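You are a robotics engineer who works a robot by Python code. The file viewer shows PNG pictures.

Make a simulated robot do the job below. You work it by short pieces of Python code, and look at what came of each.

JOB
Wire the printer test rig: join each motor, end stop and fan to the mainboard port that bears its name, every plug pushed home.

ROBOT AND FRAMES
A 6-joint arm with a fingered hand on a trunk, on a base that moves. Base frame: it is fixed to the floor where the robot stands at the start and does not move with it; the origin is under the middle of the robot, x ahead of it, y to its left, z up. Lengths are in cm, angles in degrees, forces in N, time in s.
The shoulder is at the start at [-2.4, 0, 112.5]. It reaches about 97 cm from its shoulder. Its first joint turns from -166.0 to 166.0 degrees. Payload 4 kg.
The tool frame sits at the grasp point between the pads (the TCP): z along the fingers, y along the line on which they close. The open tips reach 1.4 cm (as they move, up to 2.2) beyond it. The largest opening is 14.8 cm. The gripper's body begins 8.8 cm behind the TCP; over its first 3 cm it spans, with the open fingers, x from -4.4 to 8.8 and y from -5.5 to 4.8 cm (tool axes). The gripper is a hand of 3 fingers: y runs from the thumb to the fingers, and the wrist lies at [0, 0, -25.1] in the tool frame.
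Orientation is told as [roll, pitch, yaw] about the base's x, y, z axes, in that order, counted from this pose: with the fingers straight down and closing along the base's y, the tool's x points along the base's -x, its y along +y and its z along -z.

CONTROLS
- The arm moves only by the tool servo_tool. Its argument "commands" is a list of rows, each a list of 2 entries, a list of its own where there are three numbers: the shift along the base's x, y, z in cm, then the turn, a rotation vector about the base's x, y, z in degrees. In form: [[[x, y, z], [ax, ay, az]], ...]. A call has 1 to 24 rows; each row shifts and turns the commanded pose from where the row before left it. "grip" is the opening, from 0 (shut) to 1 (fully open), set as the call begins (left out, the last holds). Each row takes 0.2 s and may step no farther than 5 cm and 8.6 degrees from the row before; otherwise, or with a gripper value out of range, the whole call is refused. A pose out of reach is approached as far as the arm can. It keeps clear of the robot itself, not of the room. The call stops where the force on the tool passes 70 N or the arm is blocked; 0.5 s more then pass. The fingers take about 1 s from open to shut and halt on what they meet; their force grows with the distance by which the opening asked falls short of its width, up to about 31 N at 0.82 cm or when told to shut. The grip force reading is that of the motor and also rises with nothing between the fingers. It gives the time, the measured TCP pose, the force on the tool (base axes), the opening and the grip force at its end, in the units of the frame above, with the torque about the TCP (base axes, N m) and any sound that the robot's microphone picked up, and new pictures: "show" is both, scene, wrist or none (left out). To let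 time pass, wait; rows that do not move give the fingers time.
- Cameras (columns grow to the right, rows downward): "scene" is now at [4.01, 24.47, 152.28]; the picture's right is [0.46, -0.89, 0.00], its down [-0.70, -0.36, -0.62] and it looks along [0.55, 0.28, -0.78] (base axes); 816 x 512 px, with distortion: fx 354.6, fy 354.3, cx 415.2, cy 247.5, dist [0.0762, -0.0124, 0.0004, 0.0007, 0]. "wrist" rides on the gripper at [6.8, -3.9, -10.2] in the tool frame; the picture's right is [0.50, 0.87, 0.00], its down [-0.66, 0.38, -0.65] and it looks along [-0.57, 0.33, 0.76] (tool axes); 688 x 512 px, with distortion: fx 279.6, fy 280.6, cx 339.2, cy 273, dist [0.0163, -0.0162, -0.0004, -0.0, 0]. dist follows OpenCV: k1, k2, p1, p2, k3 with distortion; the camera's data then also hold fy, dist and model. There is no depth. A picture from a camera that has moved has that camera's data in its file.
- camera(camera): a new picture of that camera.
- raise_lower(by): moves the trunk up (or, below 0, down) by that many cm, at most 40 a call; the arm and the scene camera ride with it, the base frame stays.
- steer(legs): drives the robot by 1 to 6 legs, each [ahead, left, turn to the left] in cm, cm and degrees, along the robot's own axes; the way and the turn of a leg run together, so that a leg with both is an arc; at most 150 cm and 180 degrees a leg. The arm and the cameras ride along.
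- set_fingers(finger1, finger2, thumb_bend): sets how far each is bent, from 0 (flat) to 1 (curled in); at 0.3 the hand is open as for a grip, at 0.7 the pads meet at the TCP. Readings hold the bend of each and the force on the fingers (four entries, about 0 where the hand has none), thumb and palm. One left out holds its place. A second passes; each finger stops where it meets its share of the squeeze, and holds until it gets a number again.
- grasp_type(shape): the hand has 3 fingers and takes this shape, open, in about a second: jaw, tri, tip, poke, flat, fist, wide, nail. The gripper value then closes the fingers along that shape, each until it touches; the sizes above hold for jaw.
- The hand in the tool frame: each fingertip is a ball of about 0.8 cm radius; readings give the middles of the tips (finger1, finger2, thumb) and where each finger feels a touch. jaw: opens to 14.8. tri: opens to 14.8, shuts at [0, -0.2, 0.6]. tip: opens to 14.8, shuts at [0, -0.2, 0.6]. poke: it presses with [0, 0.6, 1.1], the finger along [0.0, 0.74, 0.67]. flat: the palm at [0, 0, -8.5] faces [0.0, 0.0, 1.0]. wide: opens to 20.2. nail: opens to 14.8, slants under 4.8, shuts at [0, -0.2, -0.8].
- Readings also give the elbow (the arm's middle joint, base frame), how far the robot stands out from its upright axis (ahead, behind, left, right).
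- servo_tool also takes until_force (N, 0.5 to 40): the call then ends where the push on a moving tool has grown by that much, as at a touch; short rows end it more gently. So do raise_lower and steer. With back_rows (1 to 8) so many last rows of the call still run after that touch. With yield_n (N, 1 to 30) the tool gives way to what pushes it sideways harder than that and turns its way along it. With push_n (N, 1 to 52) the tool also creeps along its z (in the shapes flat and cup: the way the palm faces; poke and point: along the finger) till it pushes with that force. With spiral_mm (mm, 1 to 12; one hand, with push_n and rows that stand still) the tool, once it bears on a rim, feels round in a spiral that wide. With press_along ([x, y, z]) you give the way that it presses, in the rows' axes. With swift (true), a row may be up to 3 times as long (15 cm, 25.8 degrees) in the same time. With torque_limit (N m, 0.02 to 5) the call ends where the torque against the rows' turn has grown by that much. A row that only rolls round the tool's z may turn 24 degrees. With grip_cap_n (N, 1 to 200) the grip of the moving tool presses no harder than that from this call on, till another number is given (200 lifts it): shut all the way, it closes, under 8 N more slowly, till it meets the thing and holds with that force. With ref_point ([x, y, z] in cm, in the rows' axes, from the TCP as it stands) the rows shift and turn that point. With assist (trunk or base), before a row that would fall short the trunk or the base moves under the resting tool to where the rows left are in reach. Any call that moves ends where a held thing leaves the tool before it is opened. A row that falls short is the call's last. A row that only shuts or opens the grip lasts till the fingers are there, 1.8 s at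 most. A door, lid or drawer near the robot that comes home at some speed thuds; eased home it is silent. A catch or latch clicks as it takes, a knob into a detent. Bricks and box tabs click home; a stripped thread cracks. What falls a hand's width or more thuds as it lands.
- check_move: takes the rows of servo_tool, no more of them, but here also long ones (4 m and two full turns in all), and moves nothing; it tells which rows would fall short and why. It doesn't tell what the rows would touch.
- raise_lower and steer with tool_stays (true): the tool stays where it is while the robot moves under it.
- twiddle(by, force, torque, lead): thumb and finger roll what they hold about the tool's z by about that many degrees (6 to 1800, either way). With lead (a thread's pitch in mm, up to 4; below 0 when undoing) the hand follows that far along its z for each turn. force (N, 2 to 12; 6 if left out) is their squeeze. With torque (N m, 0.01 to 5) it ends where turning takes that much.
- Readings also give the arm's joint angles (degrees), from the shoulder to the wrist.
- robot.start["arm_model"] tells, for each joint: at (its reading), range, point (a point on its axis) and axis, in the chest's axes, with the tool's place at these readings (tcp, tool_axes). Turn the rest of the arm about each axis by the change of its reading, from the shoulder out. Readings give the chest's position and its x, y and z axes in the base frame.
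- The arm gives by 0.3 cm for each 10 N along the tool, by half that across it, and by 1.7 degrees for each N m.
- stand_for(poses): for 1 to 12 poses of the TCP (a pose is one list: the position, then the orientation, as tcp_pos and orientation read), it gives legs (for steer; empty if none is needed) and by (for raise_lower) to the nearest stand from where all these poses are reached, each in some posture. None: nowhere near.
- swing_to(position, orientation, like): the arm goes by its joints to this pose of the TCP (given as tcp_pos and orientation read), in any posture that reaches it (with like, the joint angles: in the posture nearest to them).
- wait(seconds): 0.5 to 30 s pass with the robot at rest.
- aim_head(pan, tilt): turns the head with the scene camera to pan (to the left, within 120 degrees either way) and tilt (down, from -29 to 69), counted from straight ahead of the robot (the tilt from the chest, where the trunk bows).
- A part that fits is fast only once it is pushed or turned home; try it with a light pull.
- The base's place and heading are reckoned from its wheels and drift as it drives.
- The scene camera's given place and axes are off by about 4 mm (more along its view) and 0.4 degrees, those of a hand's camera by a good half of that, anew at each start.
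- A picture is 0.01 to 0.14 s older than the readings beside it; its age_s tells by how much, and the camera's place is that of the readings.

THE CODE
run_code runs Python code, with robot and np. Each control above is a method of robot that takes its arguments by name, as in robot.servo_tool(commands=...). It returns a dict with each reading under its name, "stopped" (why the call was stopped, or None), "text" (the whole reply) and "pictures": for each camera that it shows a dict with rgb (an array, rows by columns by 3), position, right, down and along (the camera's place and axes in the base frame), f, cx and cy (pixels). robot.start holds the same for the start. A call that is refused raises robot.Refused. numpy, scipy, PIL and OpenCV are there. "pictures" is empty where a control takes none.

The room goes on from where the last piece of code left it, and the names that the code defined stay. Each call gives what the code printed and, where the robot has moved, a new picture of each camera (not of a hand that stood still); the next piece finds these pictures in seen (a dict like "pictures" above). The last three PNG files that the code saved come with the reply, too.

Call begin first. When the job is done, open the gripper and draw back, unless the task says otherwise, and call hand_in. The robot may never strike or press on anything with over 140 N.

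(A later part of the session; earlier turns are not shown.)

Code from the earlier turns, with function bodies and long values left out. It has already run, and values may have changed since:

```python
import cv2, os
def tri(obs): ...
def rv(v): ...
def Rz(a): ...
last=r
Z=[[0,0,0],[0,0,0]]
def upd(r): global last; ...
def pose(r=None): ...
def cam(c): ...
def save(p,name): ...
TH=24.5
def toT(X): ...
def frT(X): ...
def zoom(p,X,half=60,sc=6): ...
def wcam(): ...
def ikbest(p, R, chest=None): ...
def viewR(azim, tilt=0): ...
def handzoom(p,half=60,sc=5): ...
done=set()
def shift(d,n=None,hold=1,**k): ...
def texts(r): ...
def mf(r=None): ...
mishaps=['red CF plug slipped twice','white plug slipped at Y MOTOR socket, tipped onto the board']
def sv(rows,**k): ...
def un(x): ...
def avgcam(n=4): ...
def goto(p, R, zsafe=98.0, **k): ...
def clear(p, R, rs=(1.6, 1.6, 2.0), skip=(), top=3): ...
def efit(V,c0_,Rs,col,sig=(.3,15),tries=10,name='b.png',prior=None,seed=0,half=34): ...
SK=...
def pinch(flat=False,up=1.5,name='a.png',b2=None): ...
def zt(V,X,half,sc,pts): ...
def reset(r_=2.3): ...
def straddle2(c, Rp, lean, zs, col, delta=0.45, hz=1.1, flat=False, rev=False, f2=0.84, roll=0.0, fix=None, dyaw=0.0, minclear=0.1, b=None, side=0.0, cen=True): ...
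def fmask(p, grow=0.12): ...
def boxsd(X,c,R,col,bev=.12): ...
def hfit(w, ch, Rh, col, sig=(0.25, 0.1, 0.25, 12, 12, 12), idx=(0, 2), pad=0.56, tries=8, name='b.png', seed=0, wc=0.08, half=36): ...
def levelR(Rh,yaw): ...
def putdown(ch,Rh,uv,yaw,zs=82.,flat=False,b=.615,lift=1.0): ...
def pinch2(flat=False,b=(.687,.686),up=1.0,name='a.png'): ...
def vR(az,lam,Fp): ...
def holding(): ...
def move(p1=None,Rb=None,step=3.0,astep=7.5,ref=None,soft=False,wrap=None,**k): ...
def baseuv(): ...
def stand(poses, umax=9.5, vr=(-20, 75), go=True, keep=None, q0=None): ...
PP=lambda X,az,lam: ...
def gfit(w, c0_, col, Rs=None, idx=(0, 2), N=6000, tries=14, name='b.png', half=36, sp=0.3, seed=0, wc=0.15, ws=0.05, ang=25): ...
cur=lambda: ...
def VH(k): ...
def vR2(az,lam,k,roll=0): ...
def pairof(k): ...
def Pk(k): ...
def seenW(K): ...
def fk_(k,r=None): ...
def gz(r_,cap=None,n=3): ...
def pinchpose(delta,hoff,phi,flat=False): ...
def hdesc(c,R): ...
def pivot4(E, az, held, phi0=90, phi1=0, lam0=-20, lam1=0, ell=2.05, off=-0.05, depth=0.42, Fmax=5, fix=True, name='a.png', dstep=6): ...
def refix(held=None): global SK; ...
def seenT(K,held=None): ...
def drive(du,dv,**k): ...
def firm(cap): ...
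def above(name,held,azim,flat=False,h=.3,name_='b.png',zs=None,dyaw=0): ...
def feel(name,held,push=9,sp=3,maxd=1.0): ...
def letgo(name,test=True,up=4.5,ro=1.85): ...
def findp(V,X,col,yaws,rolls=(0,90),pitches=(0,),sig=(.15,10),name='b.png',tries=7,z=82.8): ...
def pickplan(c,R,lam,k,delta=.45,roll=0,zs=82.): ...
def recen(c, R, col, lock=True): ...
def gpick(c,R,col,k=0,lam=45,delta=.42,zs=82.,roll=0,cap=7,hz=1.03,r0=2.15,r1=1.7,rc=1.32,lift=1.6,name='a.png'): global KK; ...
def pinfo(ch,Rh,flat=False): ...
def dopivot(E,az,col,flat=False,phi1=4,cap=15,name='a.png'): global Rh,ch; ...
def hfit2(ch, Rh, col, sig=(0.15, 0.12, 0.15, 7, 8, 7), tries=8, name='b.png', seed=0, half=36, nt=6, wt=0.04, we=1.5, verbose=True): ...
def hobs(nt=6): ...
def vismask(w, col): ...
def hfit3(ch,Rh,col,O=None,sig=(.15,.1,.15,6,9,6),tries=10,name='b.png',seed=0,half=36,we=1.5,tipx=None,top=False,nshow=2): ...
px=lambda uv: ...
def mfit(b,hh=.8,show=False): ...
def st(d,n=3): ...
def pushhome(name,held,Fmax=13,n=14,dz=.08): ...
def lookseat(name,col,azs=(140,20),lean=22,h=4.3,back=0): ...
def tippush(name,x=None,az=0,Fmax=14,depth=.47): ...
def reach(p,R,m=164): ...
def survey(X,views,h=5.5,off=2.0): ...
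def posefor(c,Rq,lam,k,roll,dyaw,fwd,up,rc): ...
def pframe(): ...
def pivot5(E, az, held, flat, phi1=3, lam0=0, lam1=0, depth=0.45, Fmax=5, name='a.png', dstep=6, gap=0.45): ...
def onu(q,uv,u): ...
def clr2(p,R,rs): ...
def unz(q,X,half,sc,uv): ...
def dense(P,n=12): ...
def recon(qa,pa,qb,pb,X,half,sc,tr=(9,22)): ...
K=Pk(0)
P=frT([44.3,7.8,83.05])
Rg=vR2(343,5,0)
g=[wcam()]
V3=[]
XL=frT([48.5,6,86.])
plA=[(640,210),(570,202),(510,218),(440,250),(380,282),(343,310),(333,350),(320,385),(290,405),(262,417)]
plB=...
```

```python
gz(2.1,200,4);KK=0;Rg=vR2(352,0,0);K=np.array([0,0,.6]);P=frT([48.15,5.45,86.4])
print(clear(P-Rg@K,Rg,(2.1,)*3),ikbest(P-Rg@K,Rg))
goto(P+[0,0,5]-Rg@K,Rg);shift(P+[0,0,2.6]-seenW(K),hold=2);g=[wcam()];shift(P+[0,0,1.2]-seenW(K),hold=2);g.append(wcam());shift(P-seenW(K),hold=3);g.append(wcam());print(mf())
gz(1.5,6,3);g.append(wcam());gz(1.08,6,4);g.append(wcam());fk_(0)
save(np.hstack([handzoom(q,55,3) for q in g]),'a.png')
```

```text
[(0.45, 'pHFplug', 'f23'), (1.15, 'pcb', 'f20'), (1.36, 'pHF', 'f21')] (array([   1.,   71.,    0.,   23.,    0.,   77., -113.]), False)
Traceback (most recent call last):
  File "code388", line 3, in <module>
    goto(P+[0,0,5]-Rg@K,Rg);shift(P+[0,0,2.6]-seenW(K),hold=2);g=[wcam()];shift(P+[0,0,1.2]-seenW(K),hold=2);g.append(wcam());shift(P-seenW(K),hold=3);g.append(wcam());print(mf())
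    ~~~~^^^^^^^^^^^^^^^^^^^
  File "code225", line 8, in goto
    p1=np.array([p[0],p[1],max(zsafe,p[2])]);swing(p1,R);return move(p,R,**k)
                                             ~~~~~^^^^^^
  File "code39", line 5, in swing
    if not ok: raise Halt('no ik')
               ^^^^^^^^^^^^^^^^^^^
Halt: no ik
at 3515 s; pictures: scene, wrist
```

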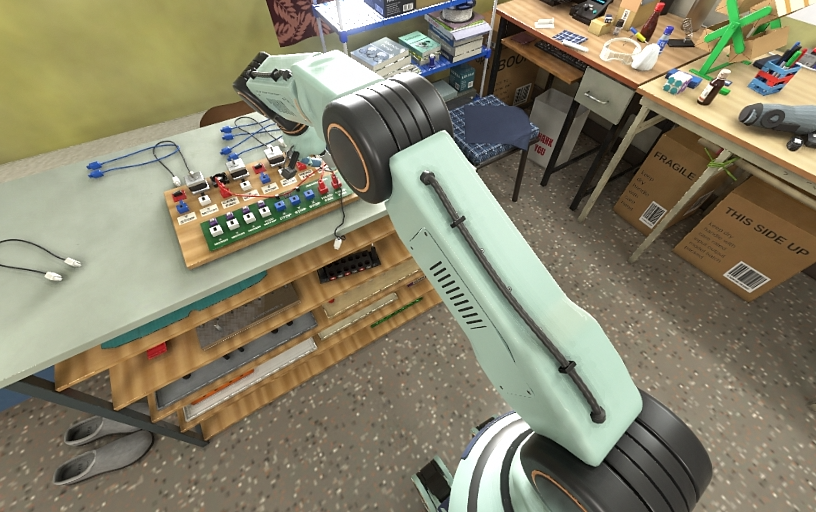

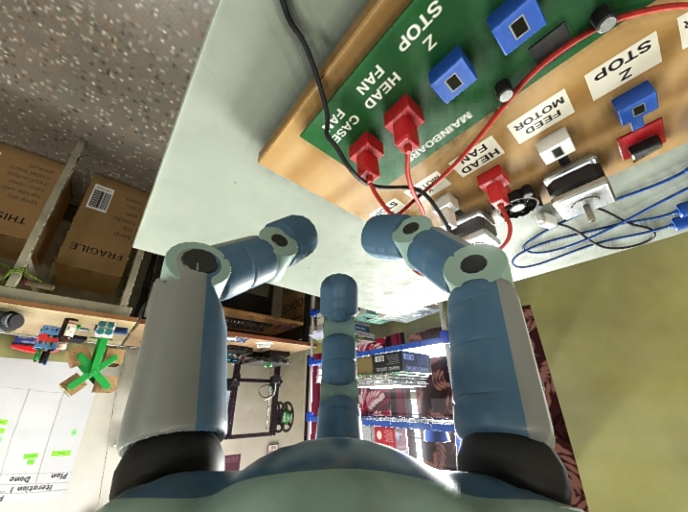

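```python
Pb=toT(P)-SK['pCF'];drive(17,4);print(baseuv())
move(frT([48,7,93]),viewR(200,10),step=2.5);refix();refix();P=frT(SK['pCF']+Pb);print(toT(P))
goto(P+[0,0,5]-Rg@K,Rg);shift(P+[0,0,2.6]-seenW(K),hold=2);g=[wcam()];shift(P+[0,0,1.2]-seenW(K),hold=2);g.append(wcam());shift(P-seenW(K),hold=3);g.append(wcam());print(mf())
gz(1.5,6,3);g.append(wcam());gz(1.08,6,4);g.append(wcam());fk_(0)
save(np.hstack([handzoom(q,55,3) for q in g]),'a.png')
```

```text
base [-6.37 11.06] 23.8 None
[-6.37 11.06]
no board fix
no board fix
[48.15  5.45 86.4 ]
[-0.1   0.19 -0.18]
tips [[0.95, 0.04, 0.49], [-0.37, 0.78, 0.46], [-0.49, -0.84, 0.62]] touch [] ff [0.0, 0.0, 0.1] gf 1.4 F [ 0.2 -0.1 -0.1]
at 3528 s; pictures: scene, wrist, a.png
```

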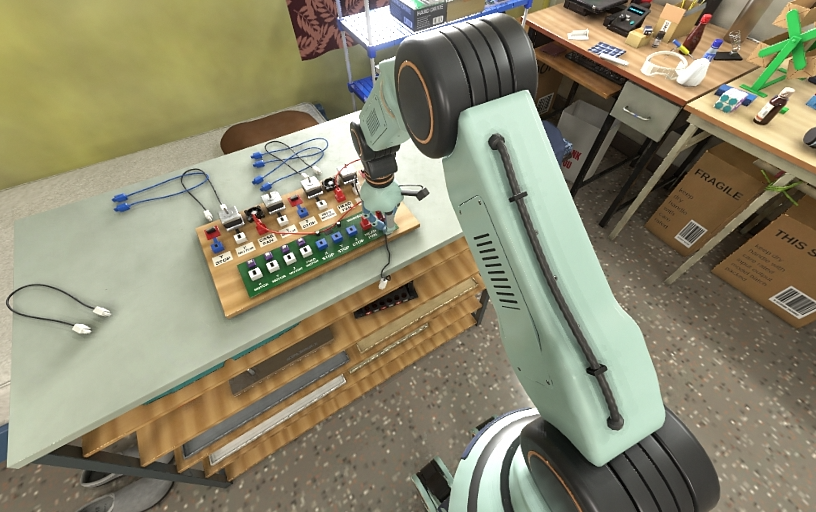

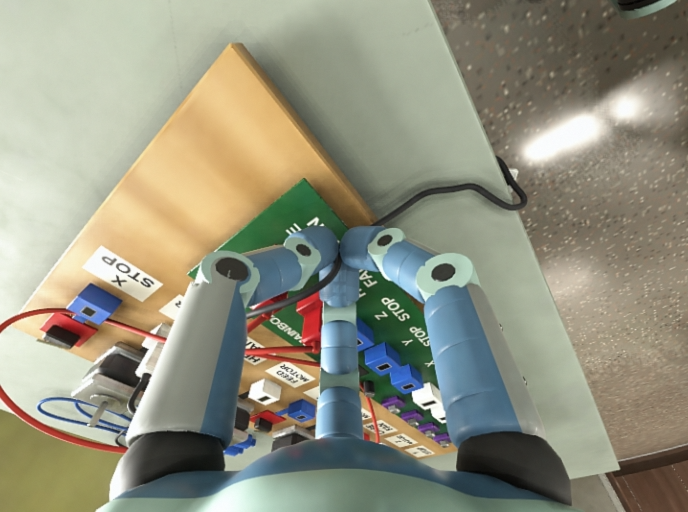

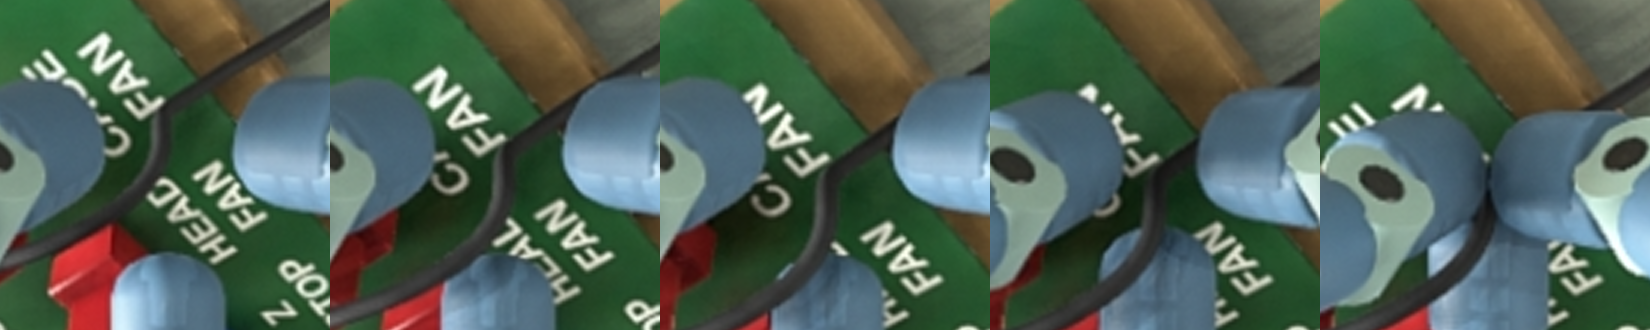

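```python
g=[]
for pt in ([46,7,88],[43,9,90],[41,11,92],[40,14,94]):
    move(frT(pt)-Rg@K,Rg,step=.7,wrap=0);sv([Z]*3);print(pt,mf().round(1),last['finger forces']);g.append(wcam())
    if np.linalg.norm(mf())>1.3: break
save(np.hstack([q['rgb'][:400,150:560] for q in g]),'a.png')
```

```text
[46, 7, 88] [ 1.2 -0.3 -0.1] [0.0, 0.1, 0.0, 0.0, 0.0, 0.1]
!! ['heard: pop']
[43, 9, 90] [ 0.2 -0.2 -0.2] [0.0, 0.0, 0.0, 0.1, 0.1, 0.0]
[41, 11, 92] [ 0.  -0.3 -0.6] [0.0, 0.0, 0.0, 0.1, 0.1, 0.0]
[40, 14, 94] [-0.  -0.6 -0.4] [0.0, 0.0, 0.0, 0.0, 0.1, 0.0]
at 3537 s; pictures: scene, wrist, a.png
```

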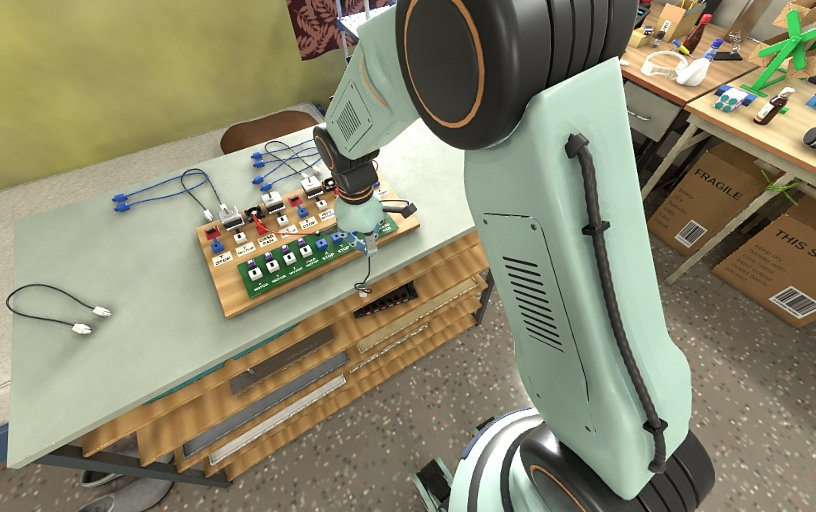

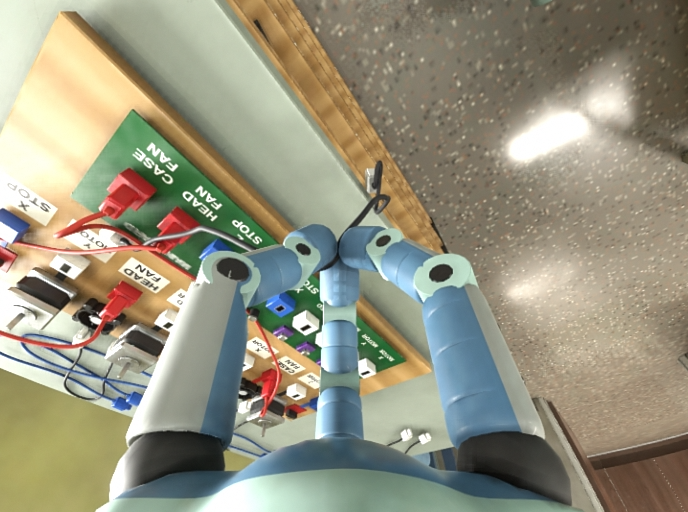

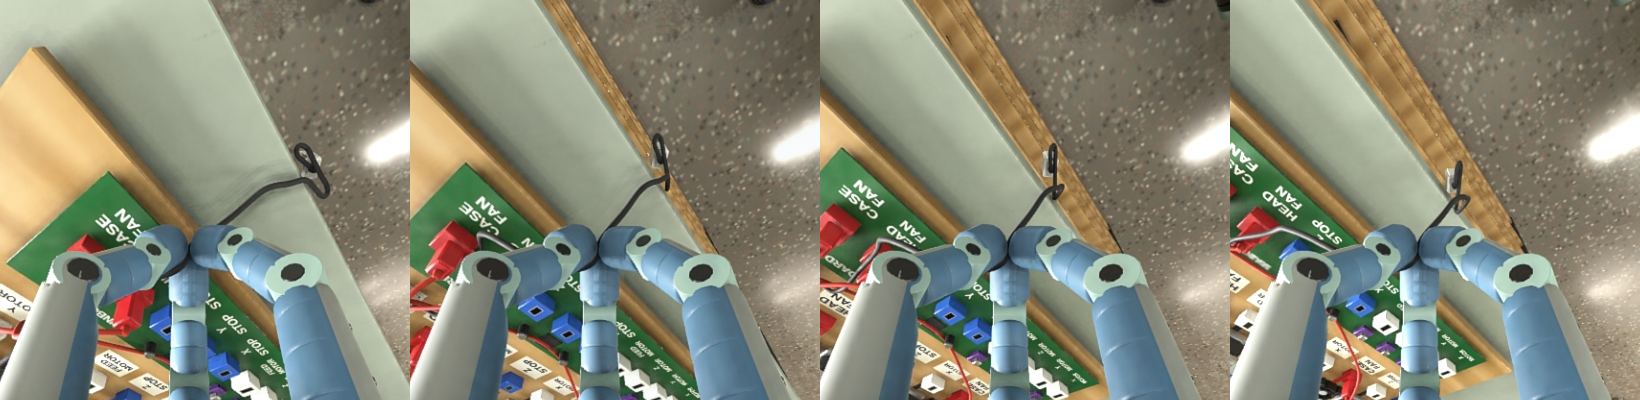

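```python
done.discard('dYM');mishaps.append('while lifting the white lead by its cord, its other plug was pulled out of the Y MOTOR socket (pop)')
w=avgcam(4);s=cam('scene')
save(cv2.resize(w['rgb'][130:400,0:340],None,fx=4,fy=4,interpolation=cv2.INTER_CUBIC),'a.png')
save(cv2.resize(s['rgb'][150:320,280:450],None,fx=5,fy=5,interpolation=cv2.INTER_CUBIC),'b.png')
```

```text
at 3537 s; pictures: a.png, b.png
```

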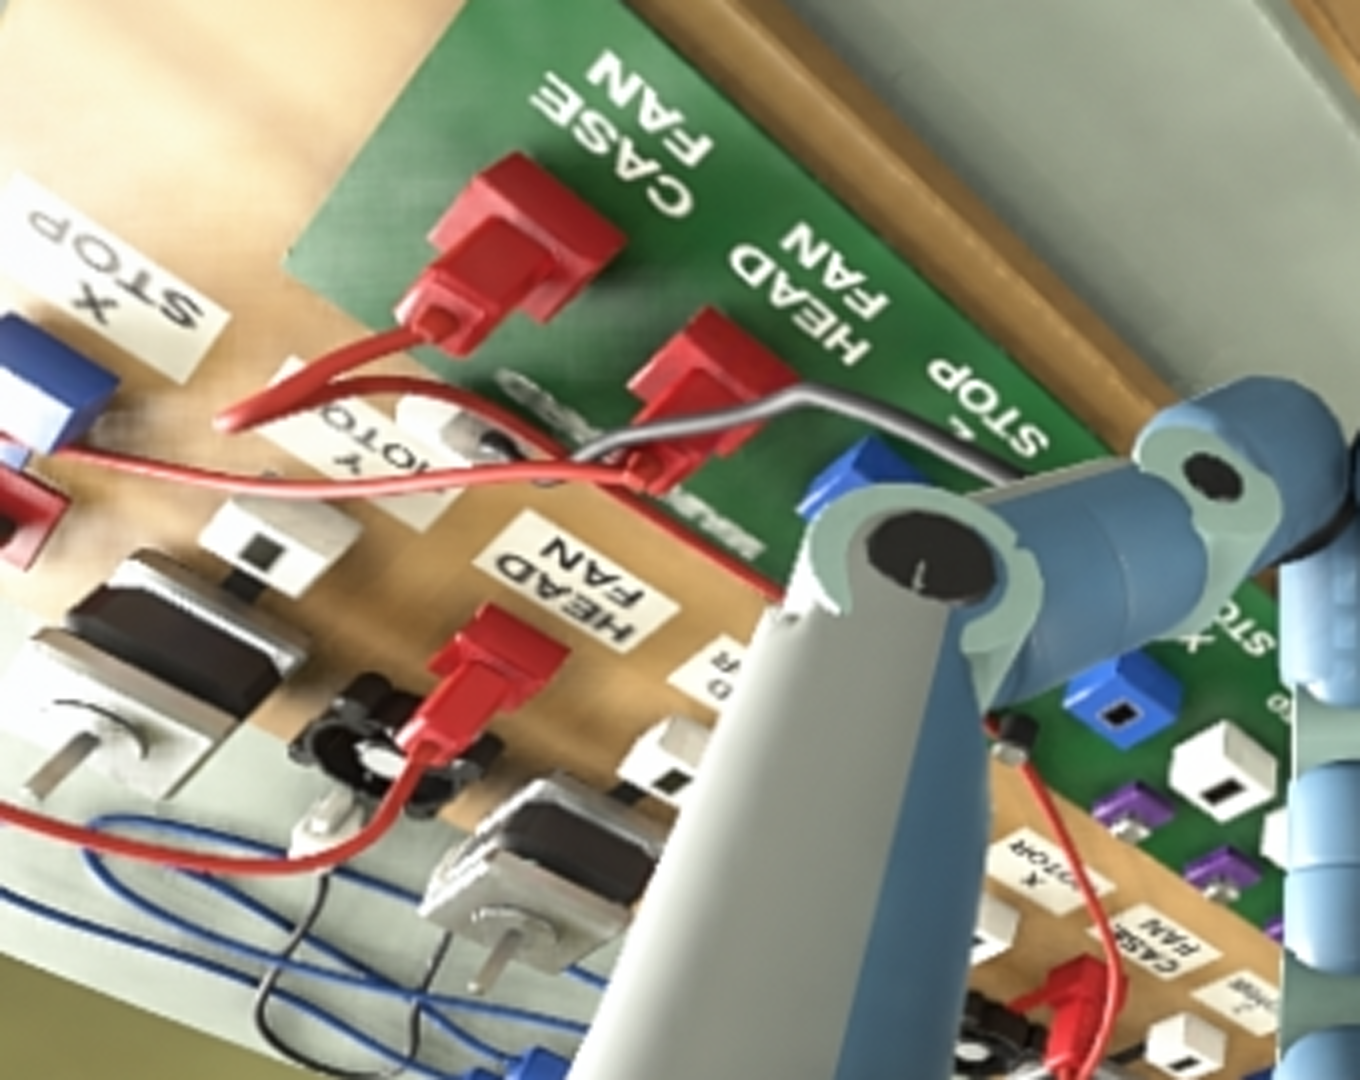

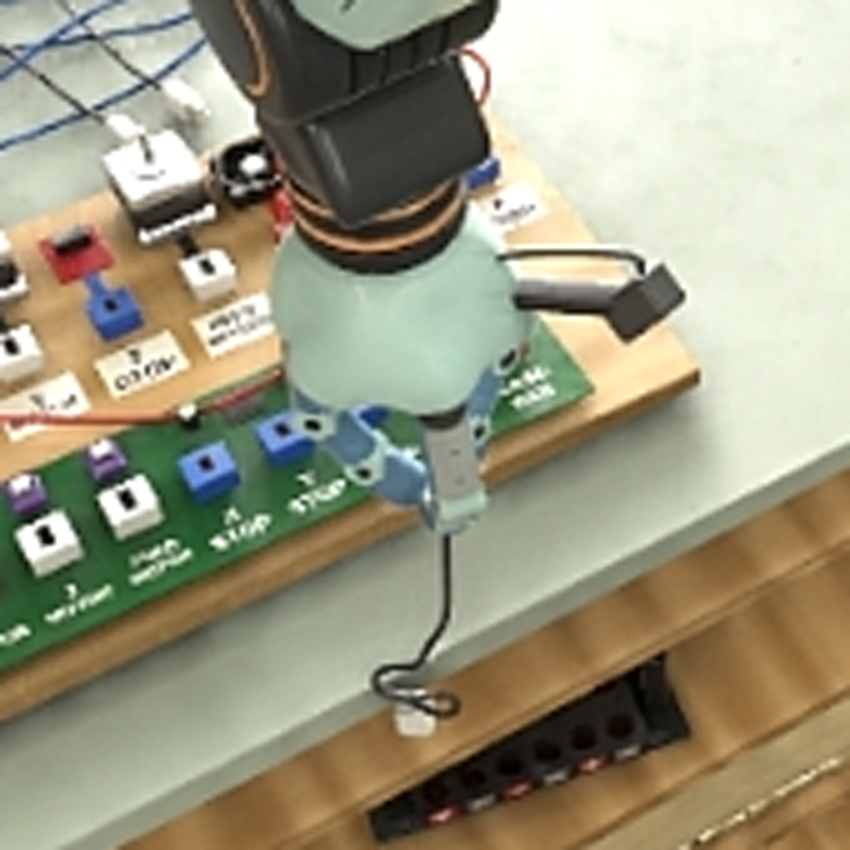

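```python
g=[]
def gmove(pt,R_=None,step=.7,uf=1.5):
    R_=pose()[1] if R_ is None else R_
    ok=move(frT(pt)-R_@K,R_,step=step,wrap=0,ref=K,soft=True,until_force=uf);sv([Z]*3);print(pt,ok,mf().round(1),texts(last));return ok
Rg2=rv(frT([0,-15,0]))@Rg;print(toT(Rg2[:,2]).round(2),ikbest(frT([55,14,116]),Rg2),ikbest(frT([55,14,116]),Rg))
for pt,R_ in (([43,14,98.5],Rg),([49,14,103],Rg2),([55,14,106],Rg2)):
    if not gmove(pt,R_): break
    g.append(wcam())
save(np.hstack([q['rgb'][:400,:560] for q in g]),'a.png')
```

```text
[ 0.26  0.   -0.97] (array([  -4.,   23.,    0.,   70.,   -1.,   65., -109.]), True) (array([  -3.,   37.,    0.,   43.,   -0.,   92., -109.]), True)
[43, 14, 98.5] True [ 0.1 -0.3 -0.1] []
[49, 14, 103] True [-0.2 -0.2 -0.8] []
[55, 14, 106] True [-0.1  0.1 -0.3] []
at 3549 s; pictures: scene, wrist, a.png
```

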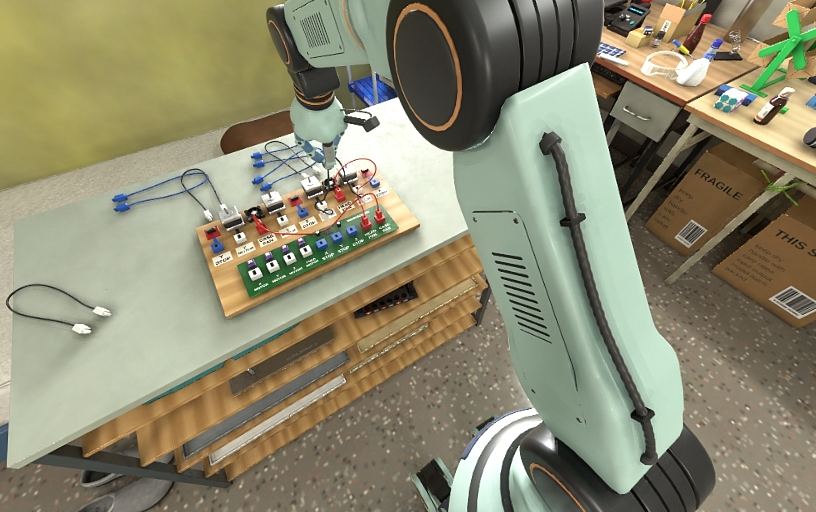

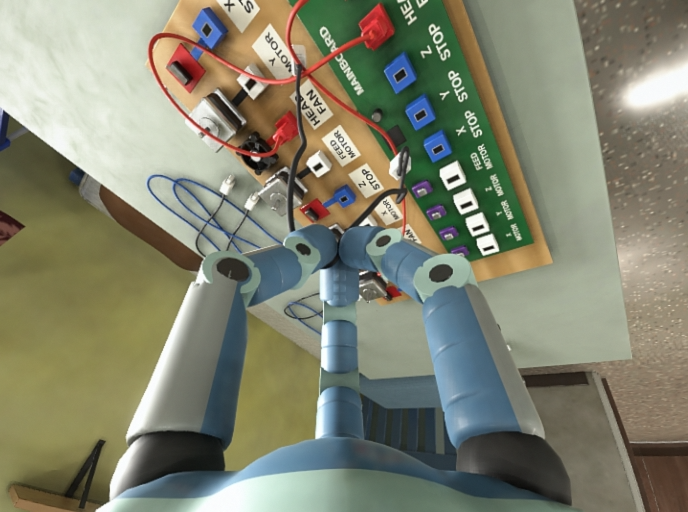

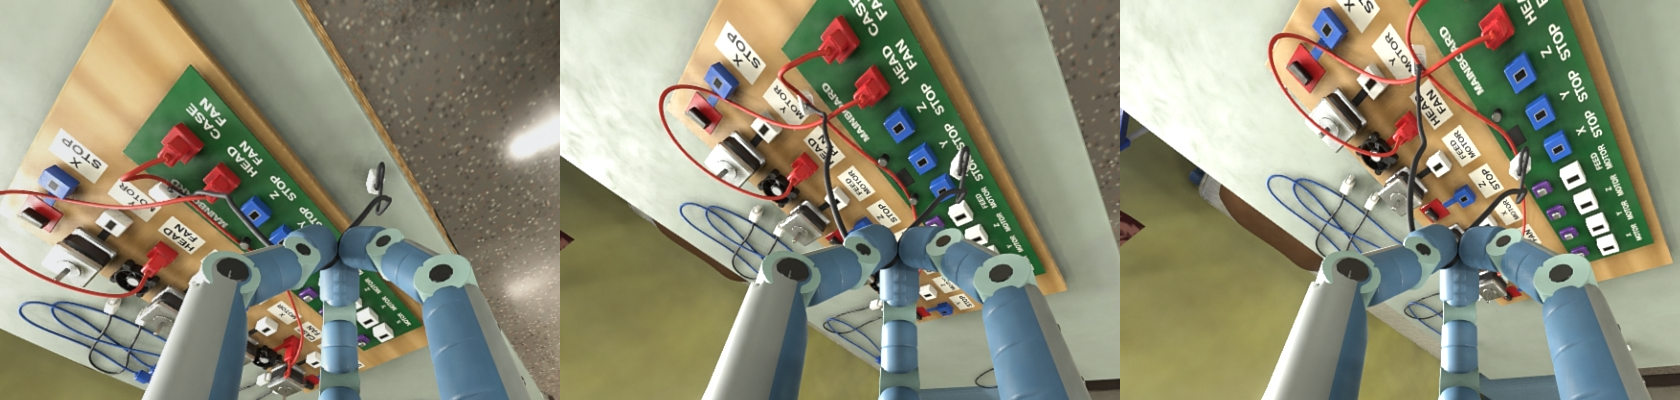

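```python
g=[]
for pt in ([60,16,107],[60,17,110],[59,18,113],[58,20,116]):
    if not gmove(pt,Rg2,step=.5): break
    g.append(wcam())
save(np.hstack([cv2.resize(q['rgb'][:240,200:440],None,fx=1.7,fy=1.7) for q in g]),'a.png')
```

```text
[60, 16, 107] True [-0.1 -0.5  0. ] []
[60, 17, 110] True [ 0.2 -0.4 -0. ] []
[59, 18, 113] True [-0.   0.2 -0.1] []
[58, 20, 116] True [ 0.1 -0.1 -0.3] []
at 3560 s; pictures: scene, wrist, a.png
```

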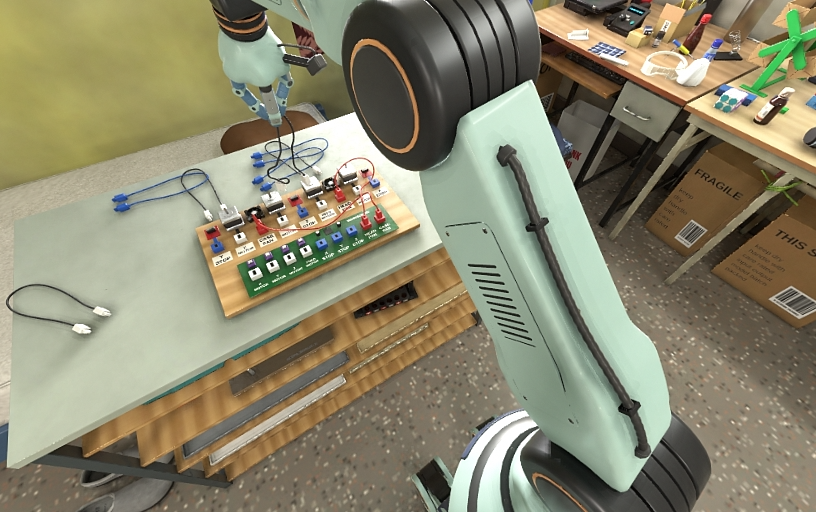

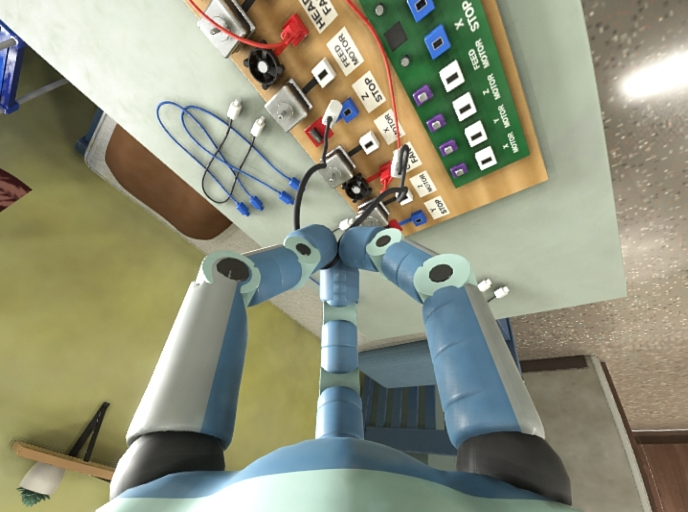

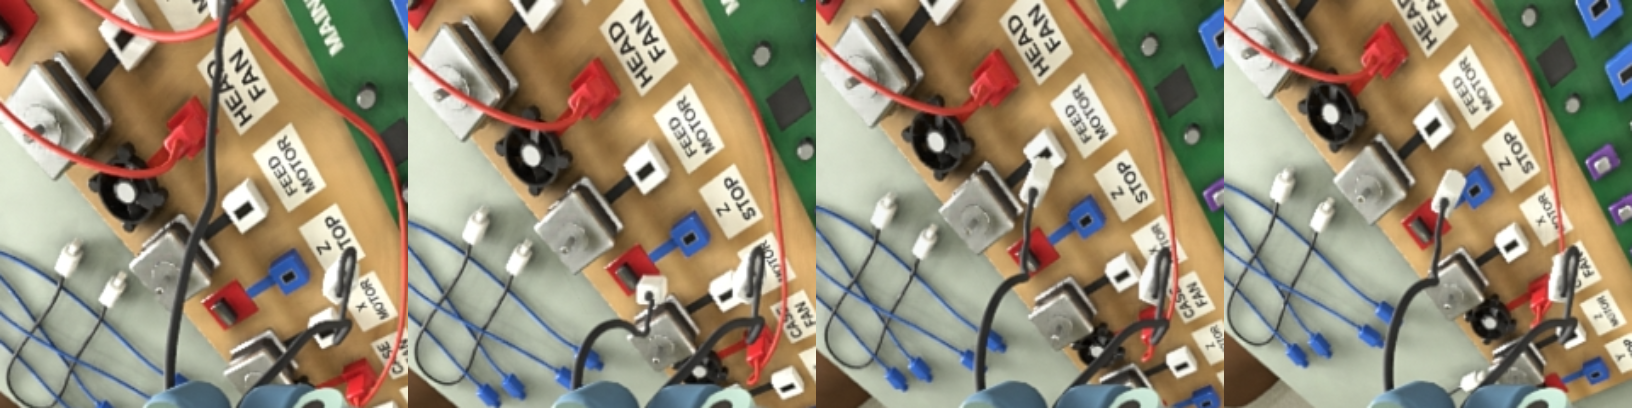

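```python
drive(0,28);print(baseuv())
move(frT([48,57,115])-Rg2@K,Rg2,step=1.,wrap=0);move(frT([48,57,107])-Rg@K,Rg,step=.8,wrap=0,ref=K);robot.aim_head(pan=27,tilt=52);upd(robot.wait(seconds=12))
w=avgcam(3);s=cam('scene');save(np.hstack([cv2.resize(w['rgb'][40:260,250:470],None,fx=4,fy=4,interpolation=cv2.INTER_CUBIC),zoom(s,frT([48,57,94]),88,5)[0]]),'a.png')
```

```text
base [-6.24 38.37] 24.0 None
[-6.24 38.37]
at 3583 s; pictures: scene, wrist, a.png
```

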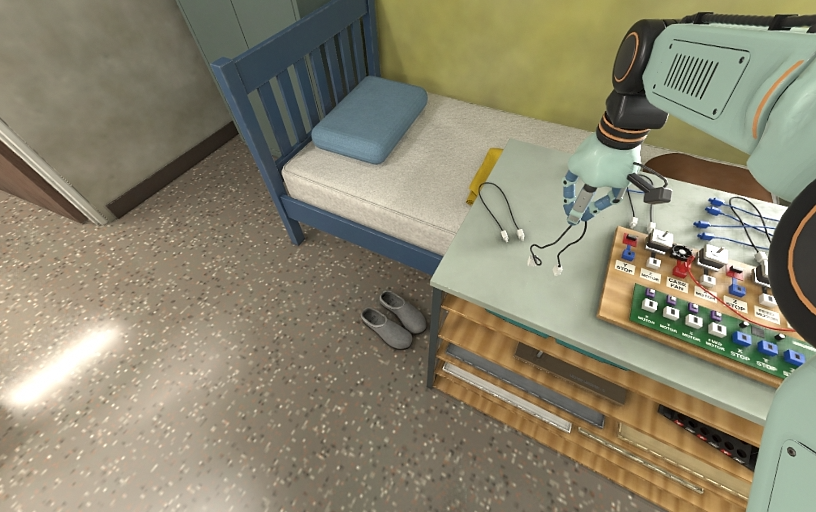

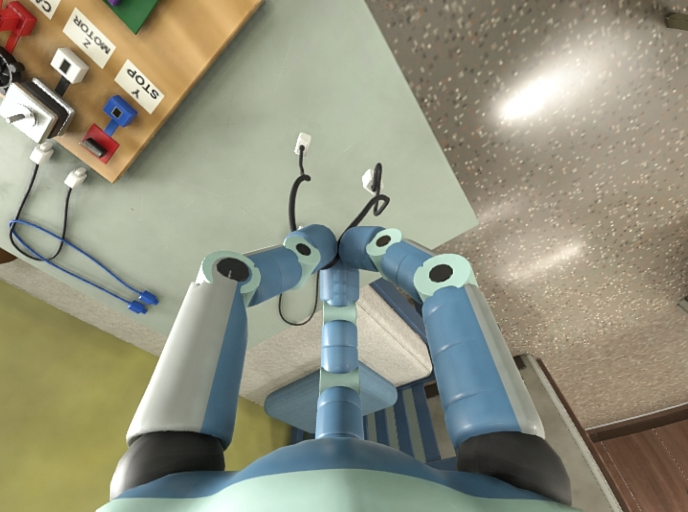

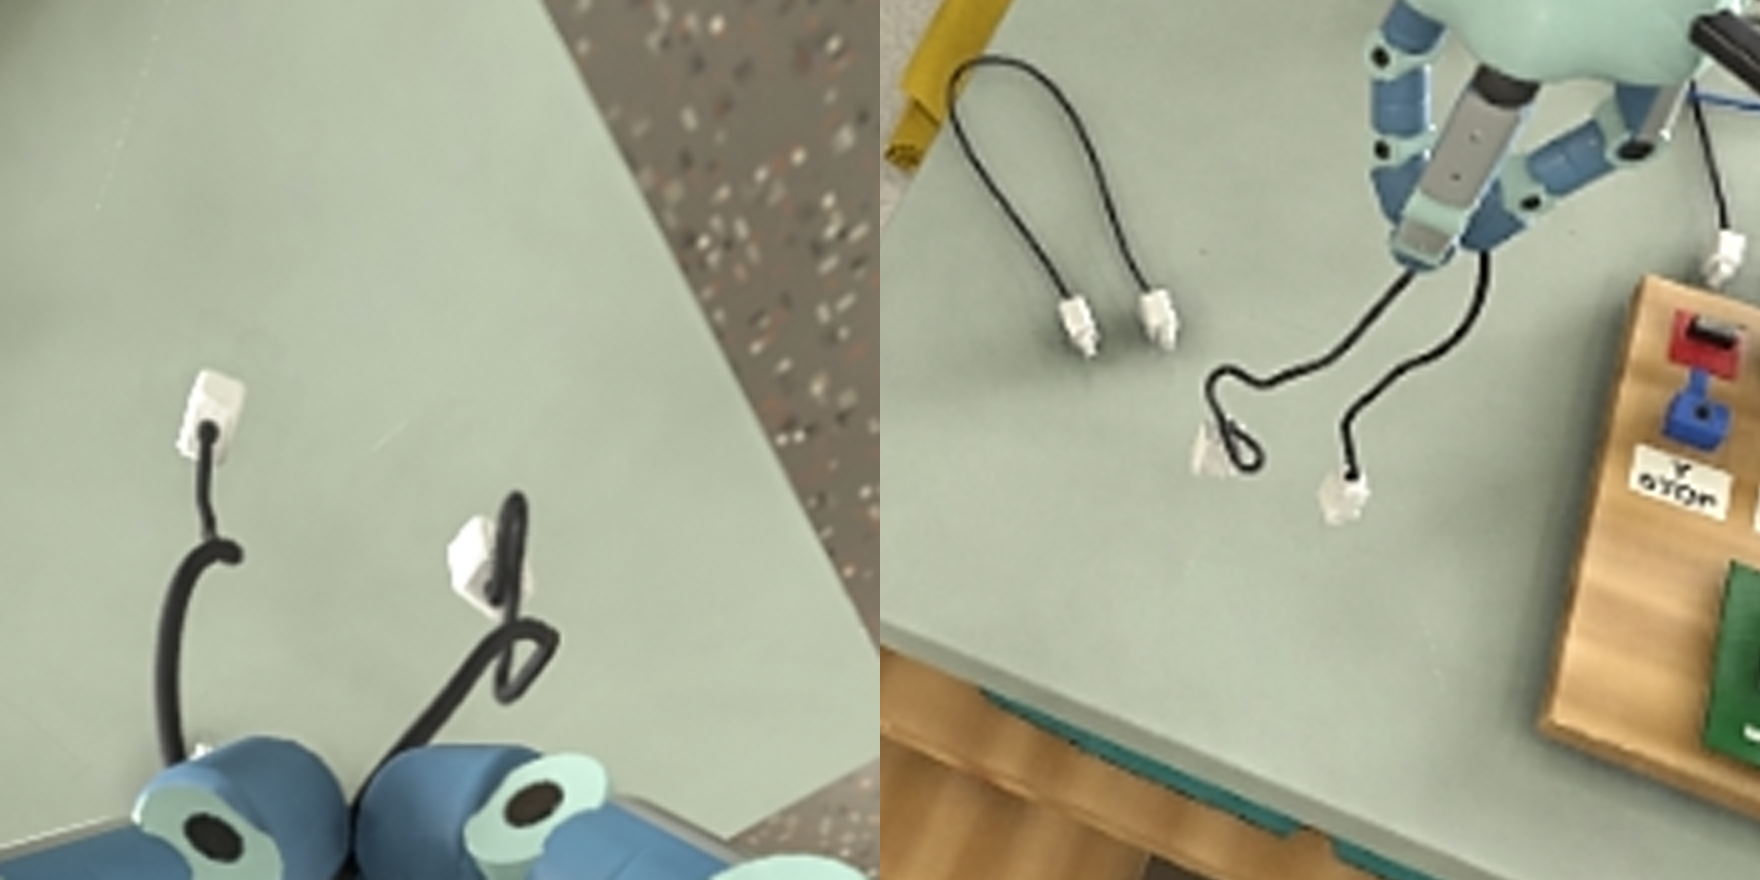

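```python
Rl=viewR(180,0);move(frT([45,54,107])-Rl@K,Rl,step=.6,astep=3,wrap=0,ref=K);upd(robot.wait(seconds=10))
w=avgcam(3);s=cam('scene');XS_=frT([45,54,92]);save(np.hstack([cv2.resize(w['rgb'][40:260,250:470],None,fx=4,fy=4,interpolation=cv2.INTER_CUBIC),zoom(s,XS_,88,5)[0]]),'a.png')
```

```text
at 3597 s; pictures: scene, wrist, a.png
```

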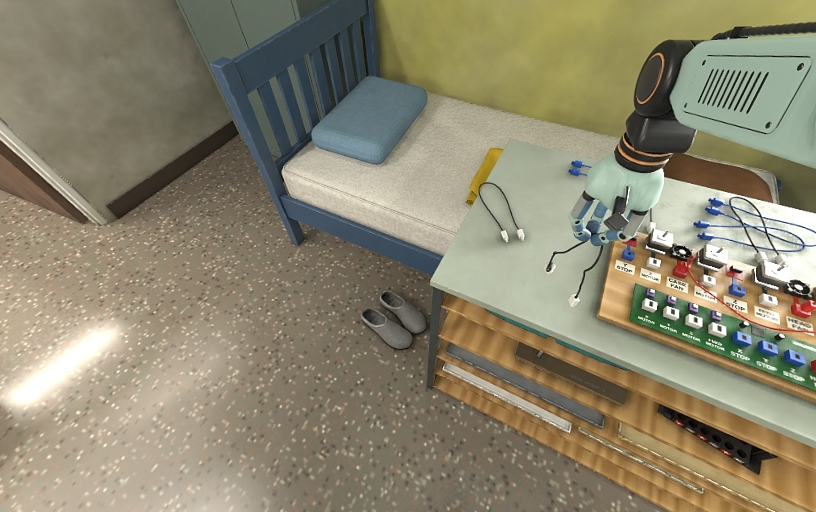

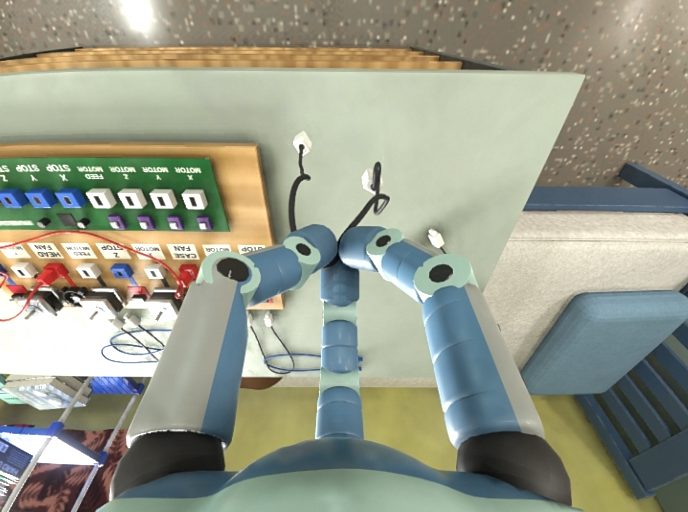

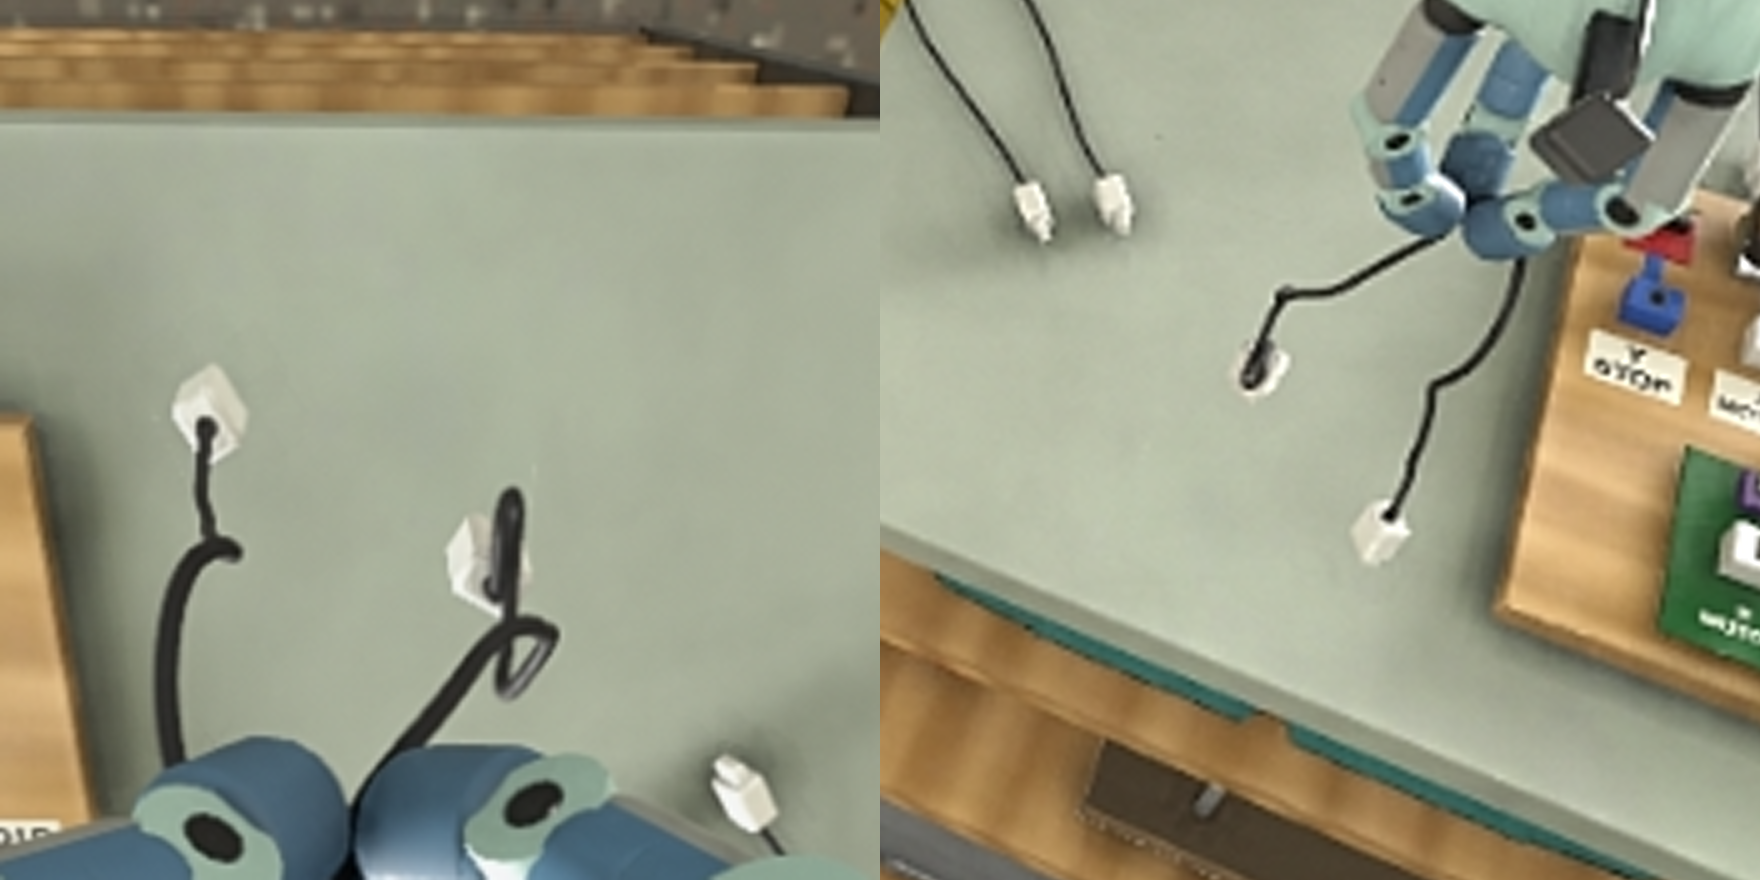

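```python
XB=tri([(w,np.array([250+210/4,40+415/4])),(s,unz(s,XS_,88,5,(1380-880,533)))]);XA=tri([(w,np.array([250+485/4,40+563/4])),(s,unz(s,XS_,88,5,(1260-880,370)))])
print(toT(XB[0]),XB[1],toT(XA[0]),XA[1]);XB,XA=XB[0],XA[0];g=[]
for i in range(4):
    upd(robot.wait(seconds=1.3));w=wcam();s=cam('scene');g.append(np.vstack([np.hstack([zoom(q,x,18,6)[0] for q in (w,s)]) for x in (XB,XA)]))
save(np.hstack(g),'a.png')
```

```text
[45.21 50.32 87.53] [0.11, 0.11] [46.97 57.03 92.52] [0.09, 0.09]
at 3602 s; pictures: scene, wrist, a.png
```

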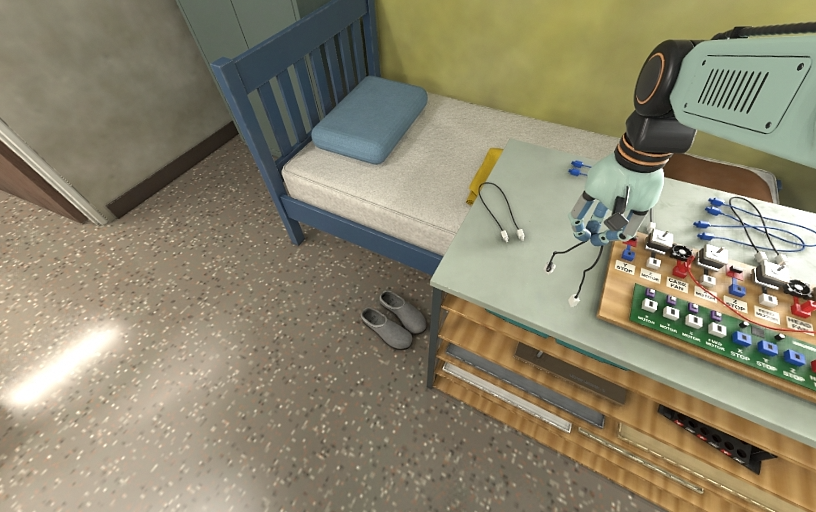

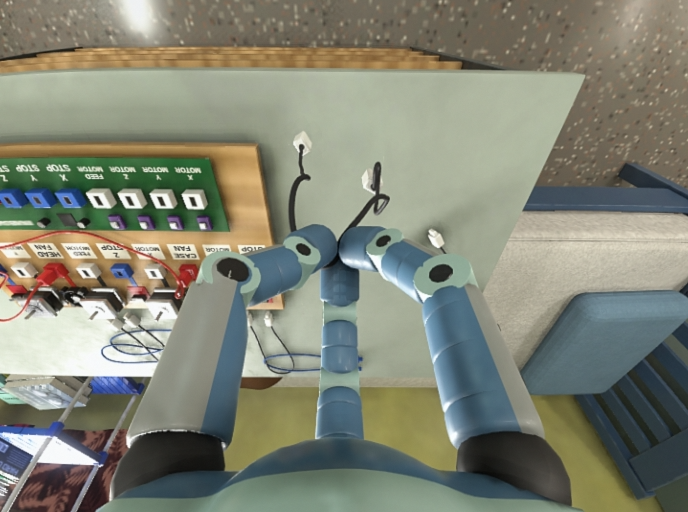

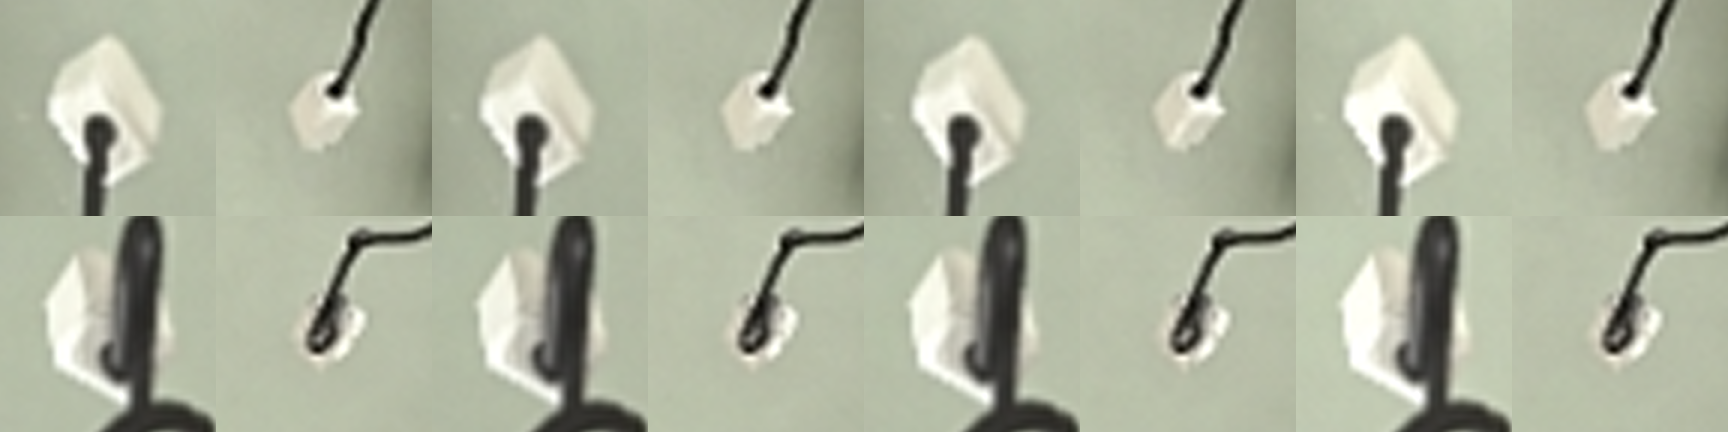

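```python
w=avgcam(4)
def hangfit(w,X,name):
    Rs=[Rz(TH+y)@rv([0,90,0]) for y in range(0,180,30)]
    c,R=efit([w],X,Rs,'white',sig=(.25,12),tries=10,name=name,half=20)
    print('n',toT(R[:,0]).round(2),'h',toT(R[:,2]).round(2),'h az',np.degrees(np.arctan2(*toT(R[:,2])[[1,0]])).round());return c,R
cB,RB=hangfit(w,XB,'a.png');cA,RA=hangfit(w,XA,'b.png')
```

```text
efit [(-23, [45.16, 50.16, 87.48], [130.0, 82.0, 101.0]), (-23, [45.11, 50.18, 87.66], [133.0, 83.0, 104.0]), (-23, [45.15, 50.2, 87.55], [136.0, 82.0, 105.0])]
n [-0.08  0.1  -0.99] h [-0.87 -0.49  0.02] h az -151.0
efit [(-15, [47.03, 56.98, 92.35], [-40.0, 65.0, -36.0]), (-11, [46.78, 56.97, 92.42], [-164.0, 85.0, 47.0]), (-7, [46.82, 57.4, 92.47], [148.0, 75.0, 149.0])]
n [ 0.32 -0.27 -0.91] h [ 0.94 -0.03  0.34] h az -2.0
at 3602 s; pictures: a.png, b.png
```

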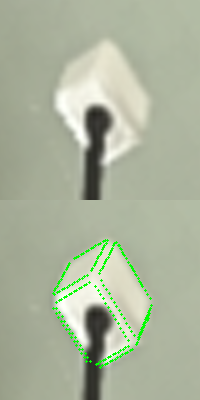

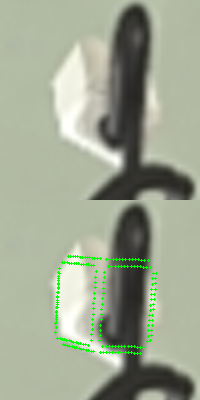

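```python
g=[];eB=frT([np.cos(np.radians(29)),np.sin(np.radians(29)),0]);dn=np.array([0,0,-1.])
shift(dn*3.3,n=10,hold=4);g.append(zoom(wcam(),XB+dn*3.3,30,4)[0]);XB1=XB+dn*4
for a,b in ((.6,.45),(1.2,.4),(1.3,.6),(1.2,.9),(1.0,1.0)):
    shift(eB*a+dn*b,n=6,hold=3);g.append(zoom(wcam(),XB1,30,4)[0])
save(np.hstack(g),'a.png')
```

```text
at 3614 s; pictures: scene, wrist, a.png
```

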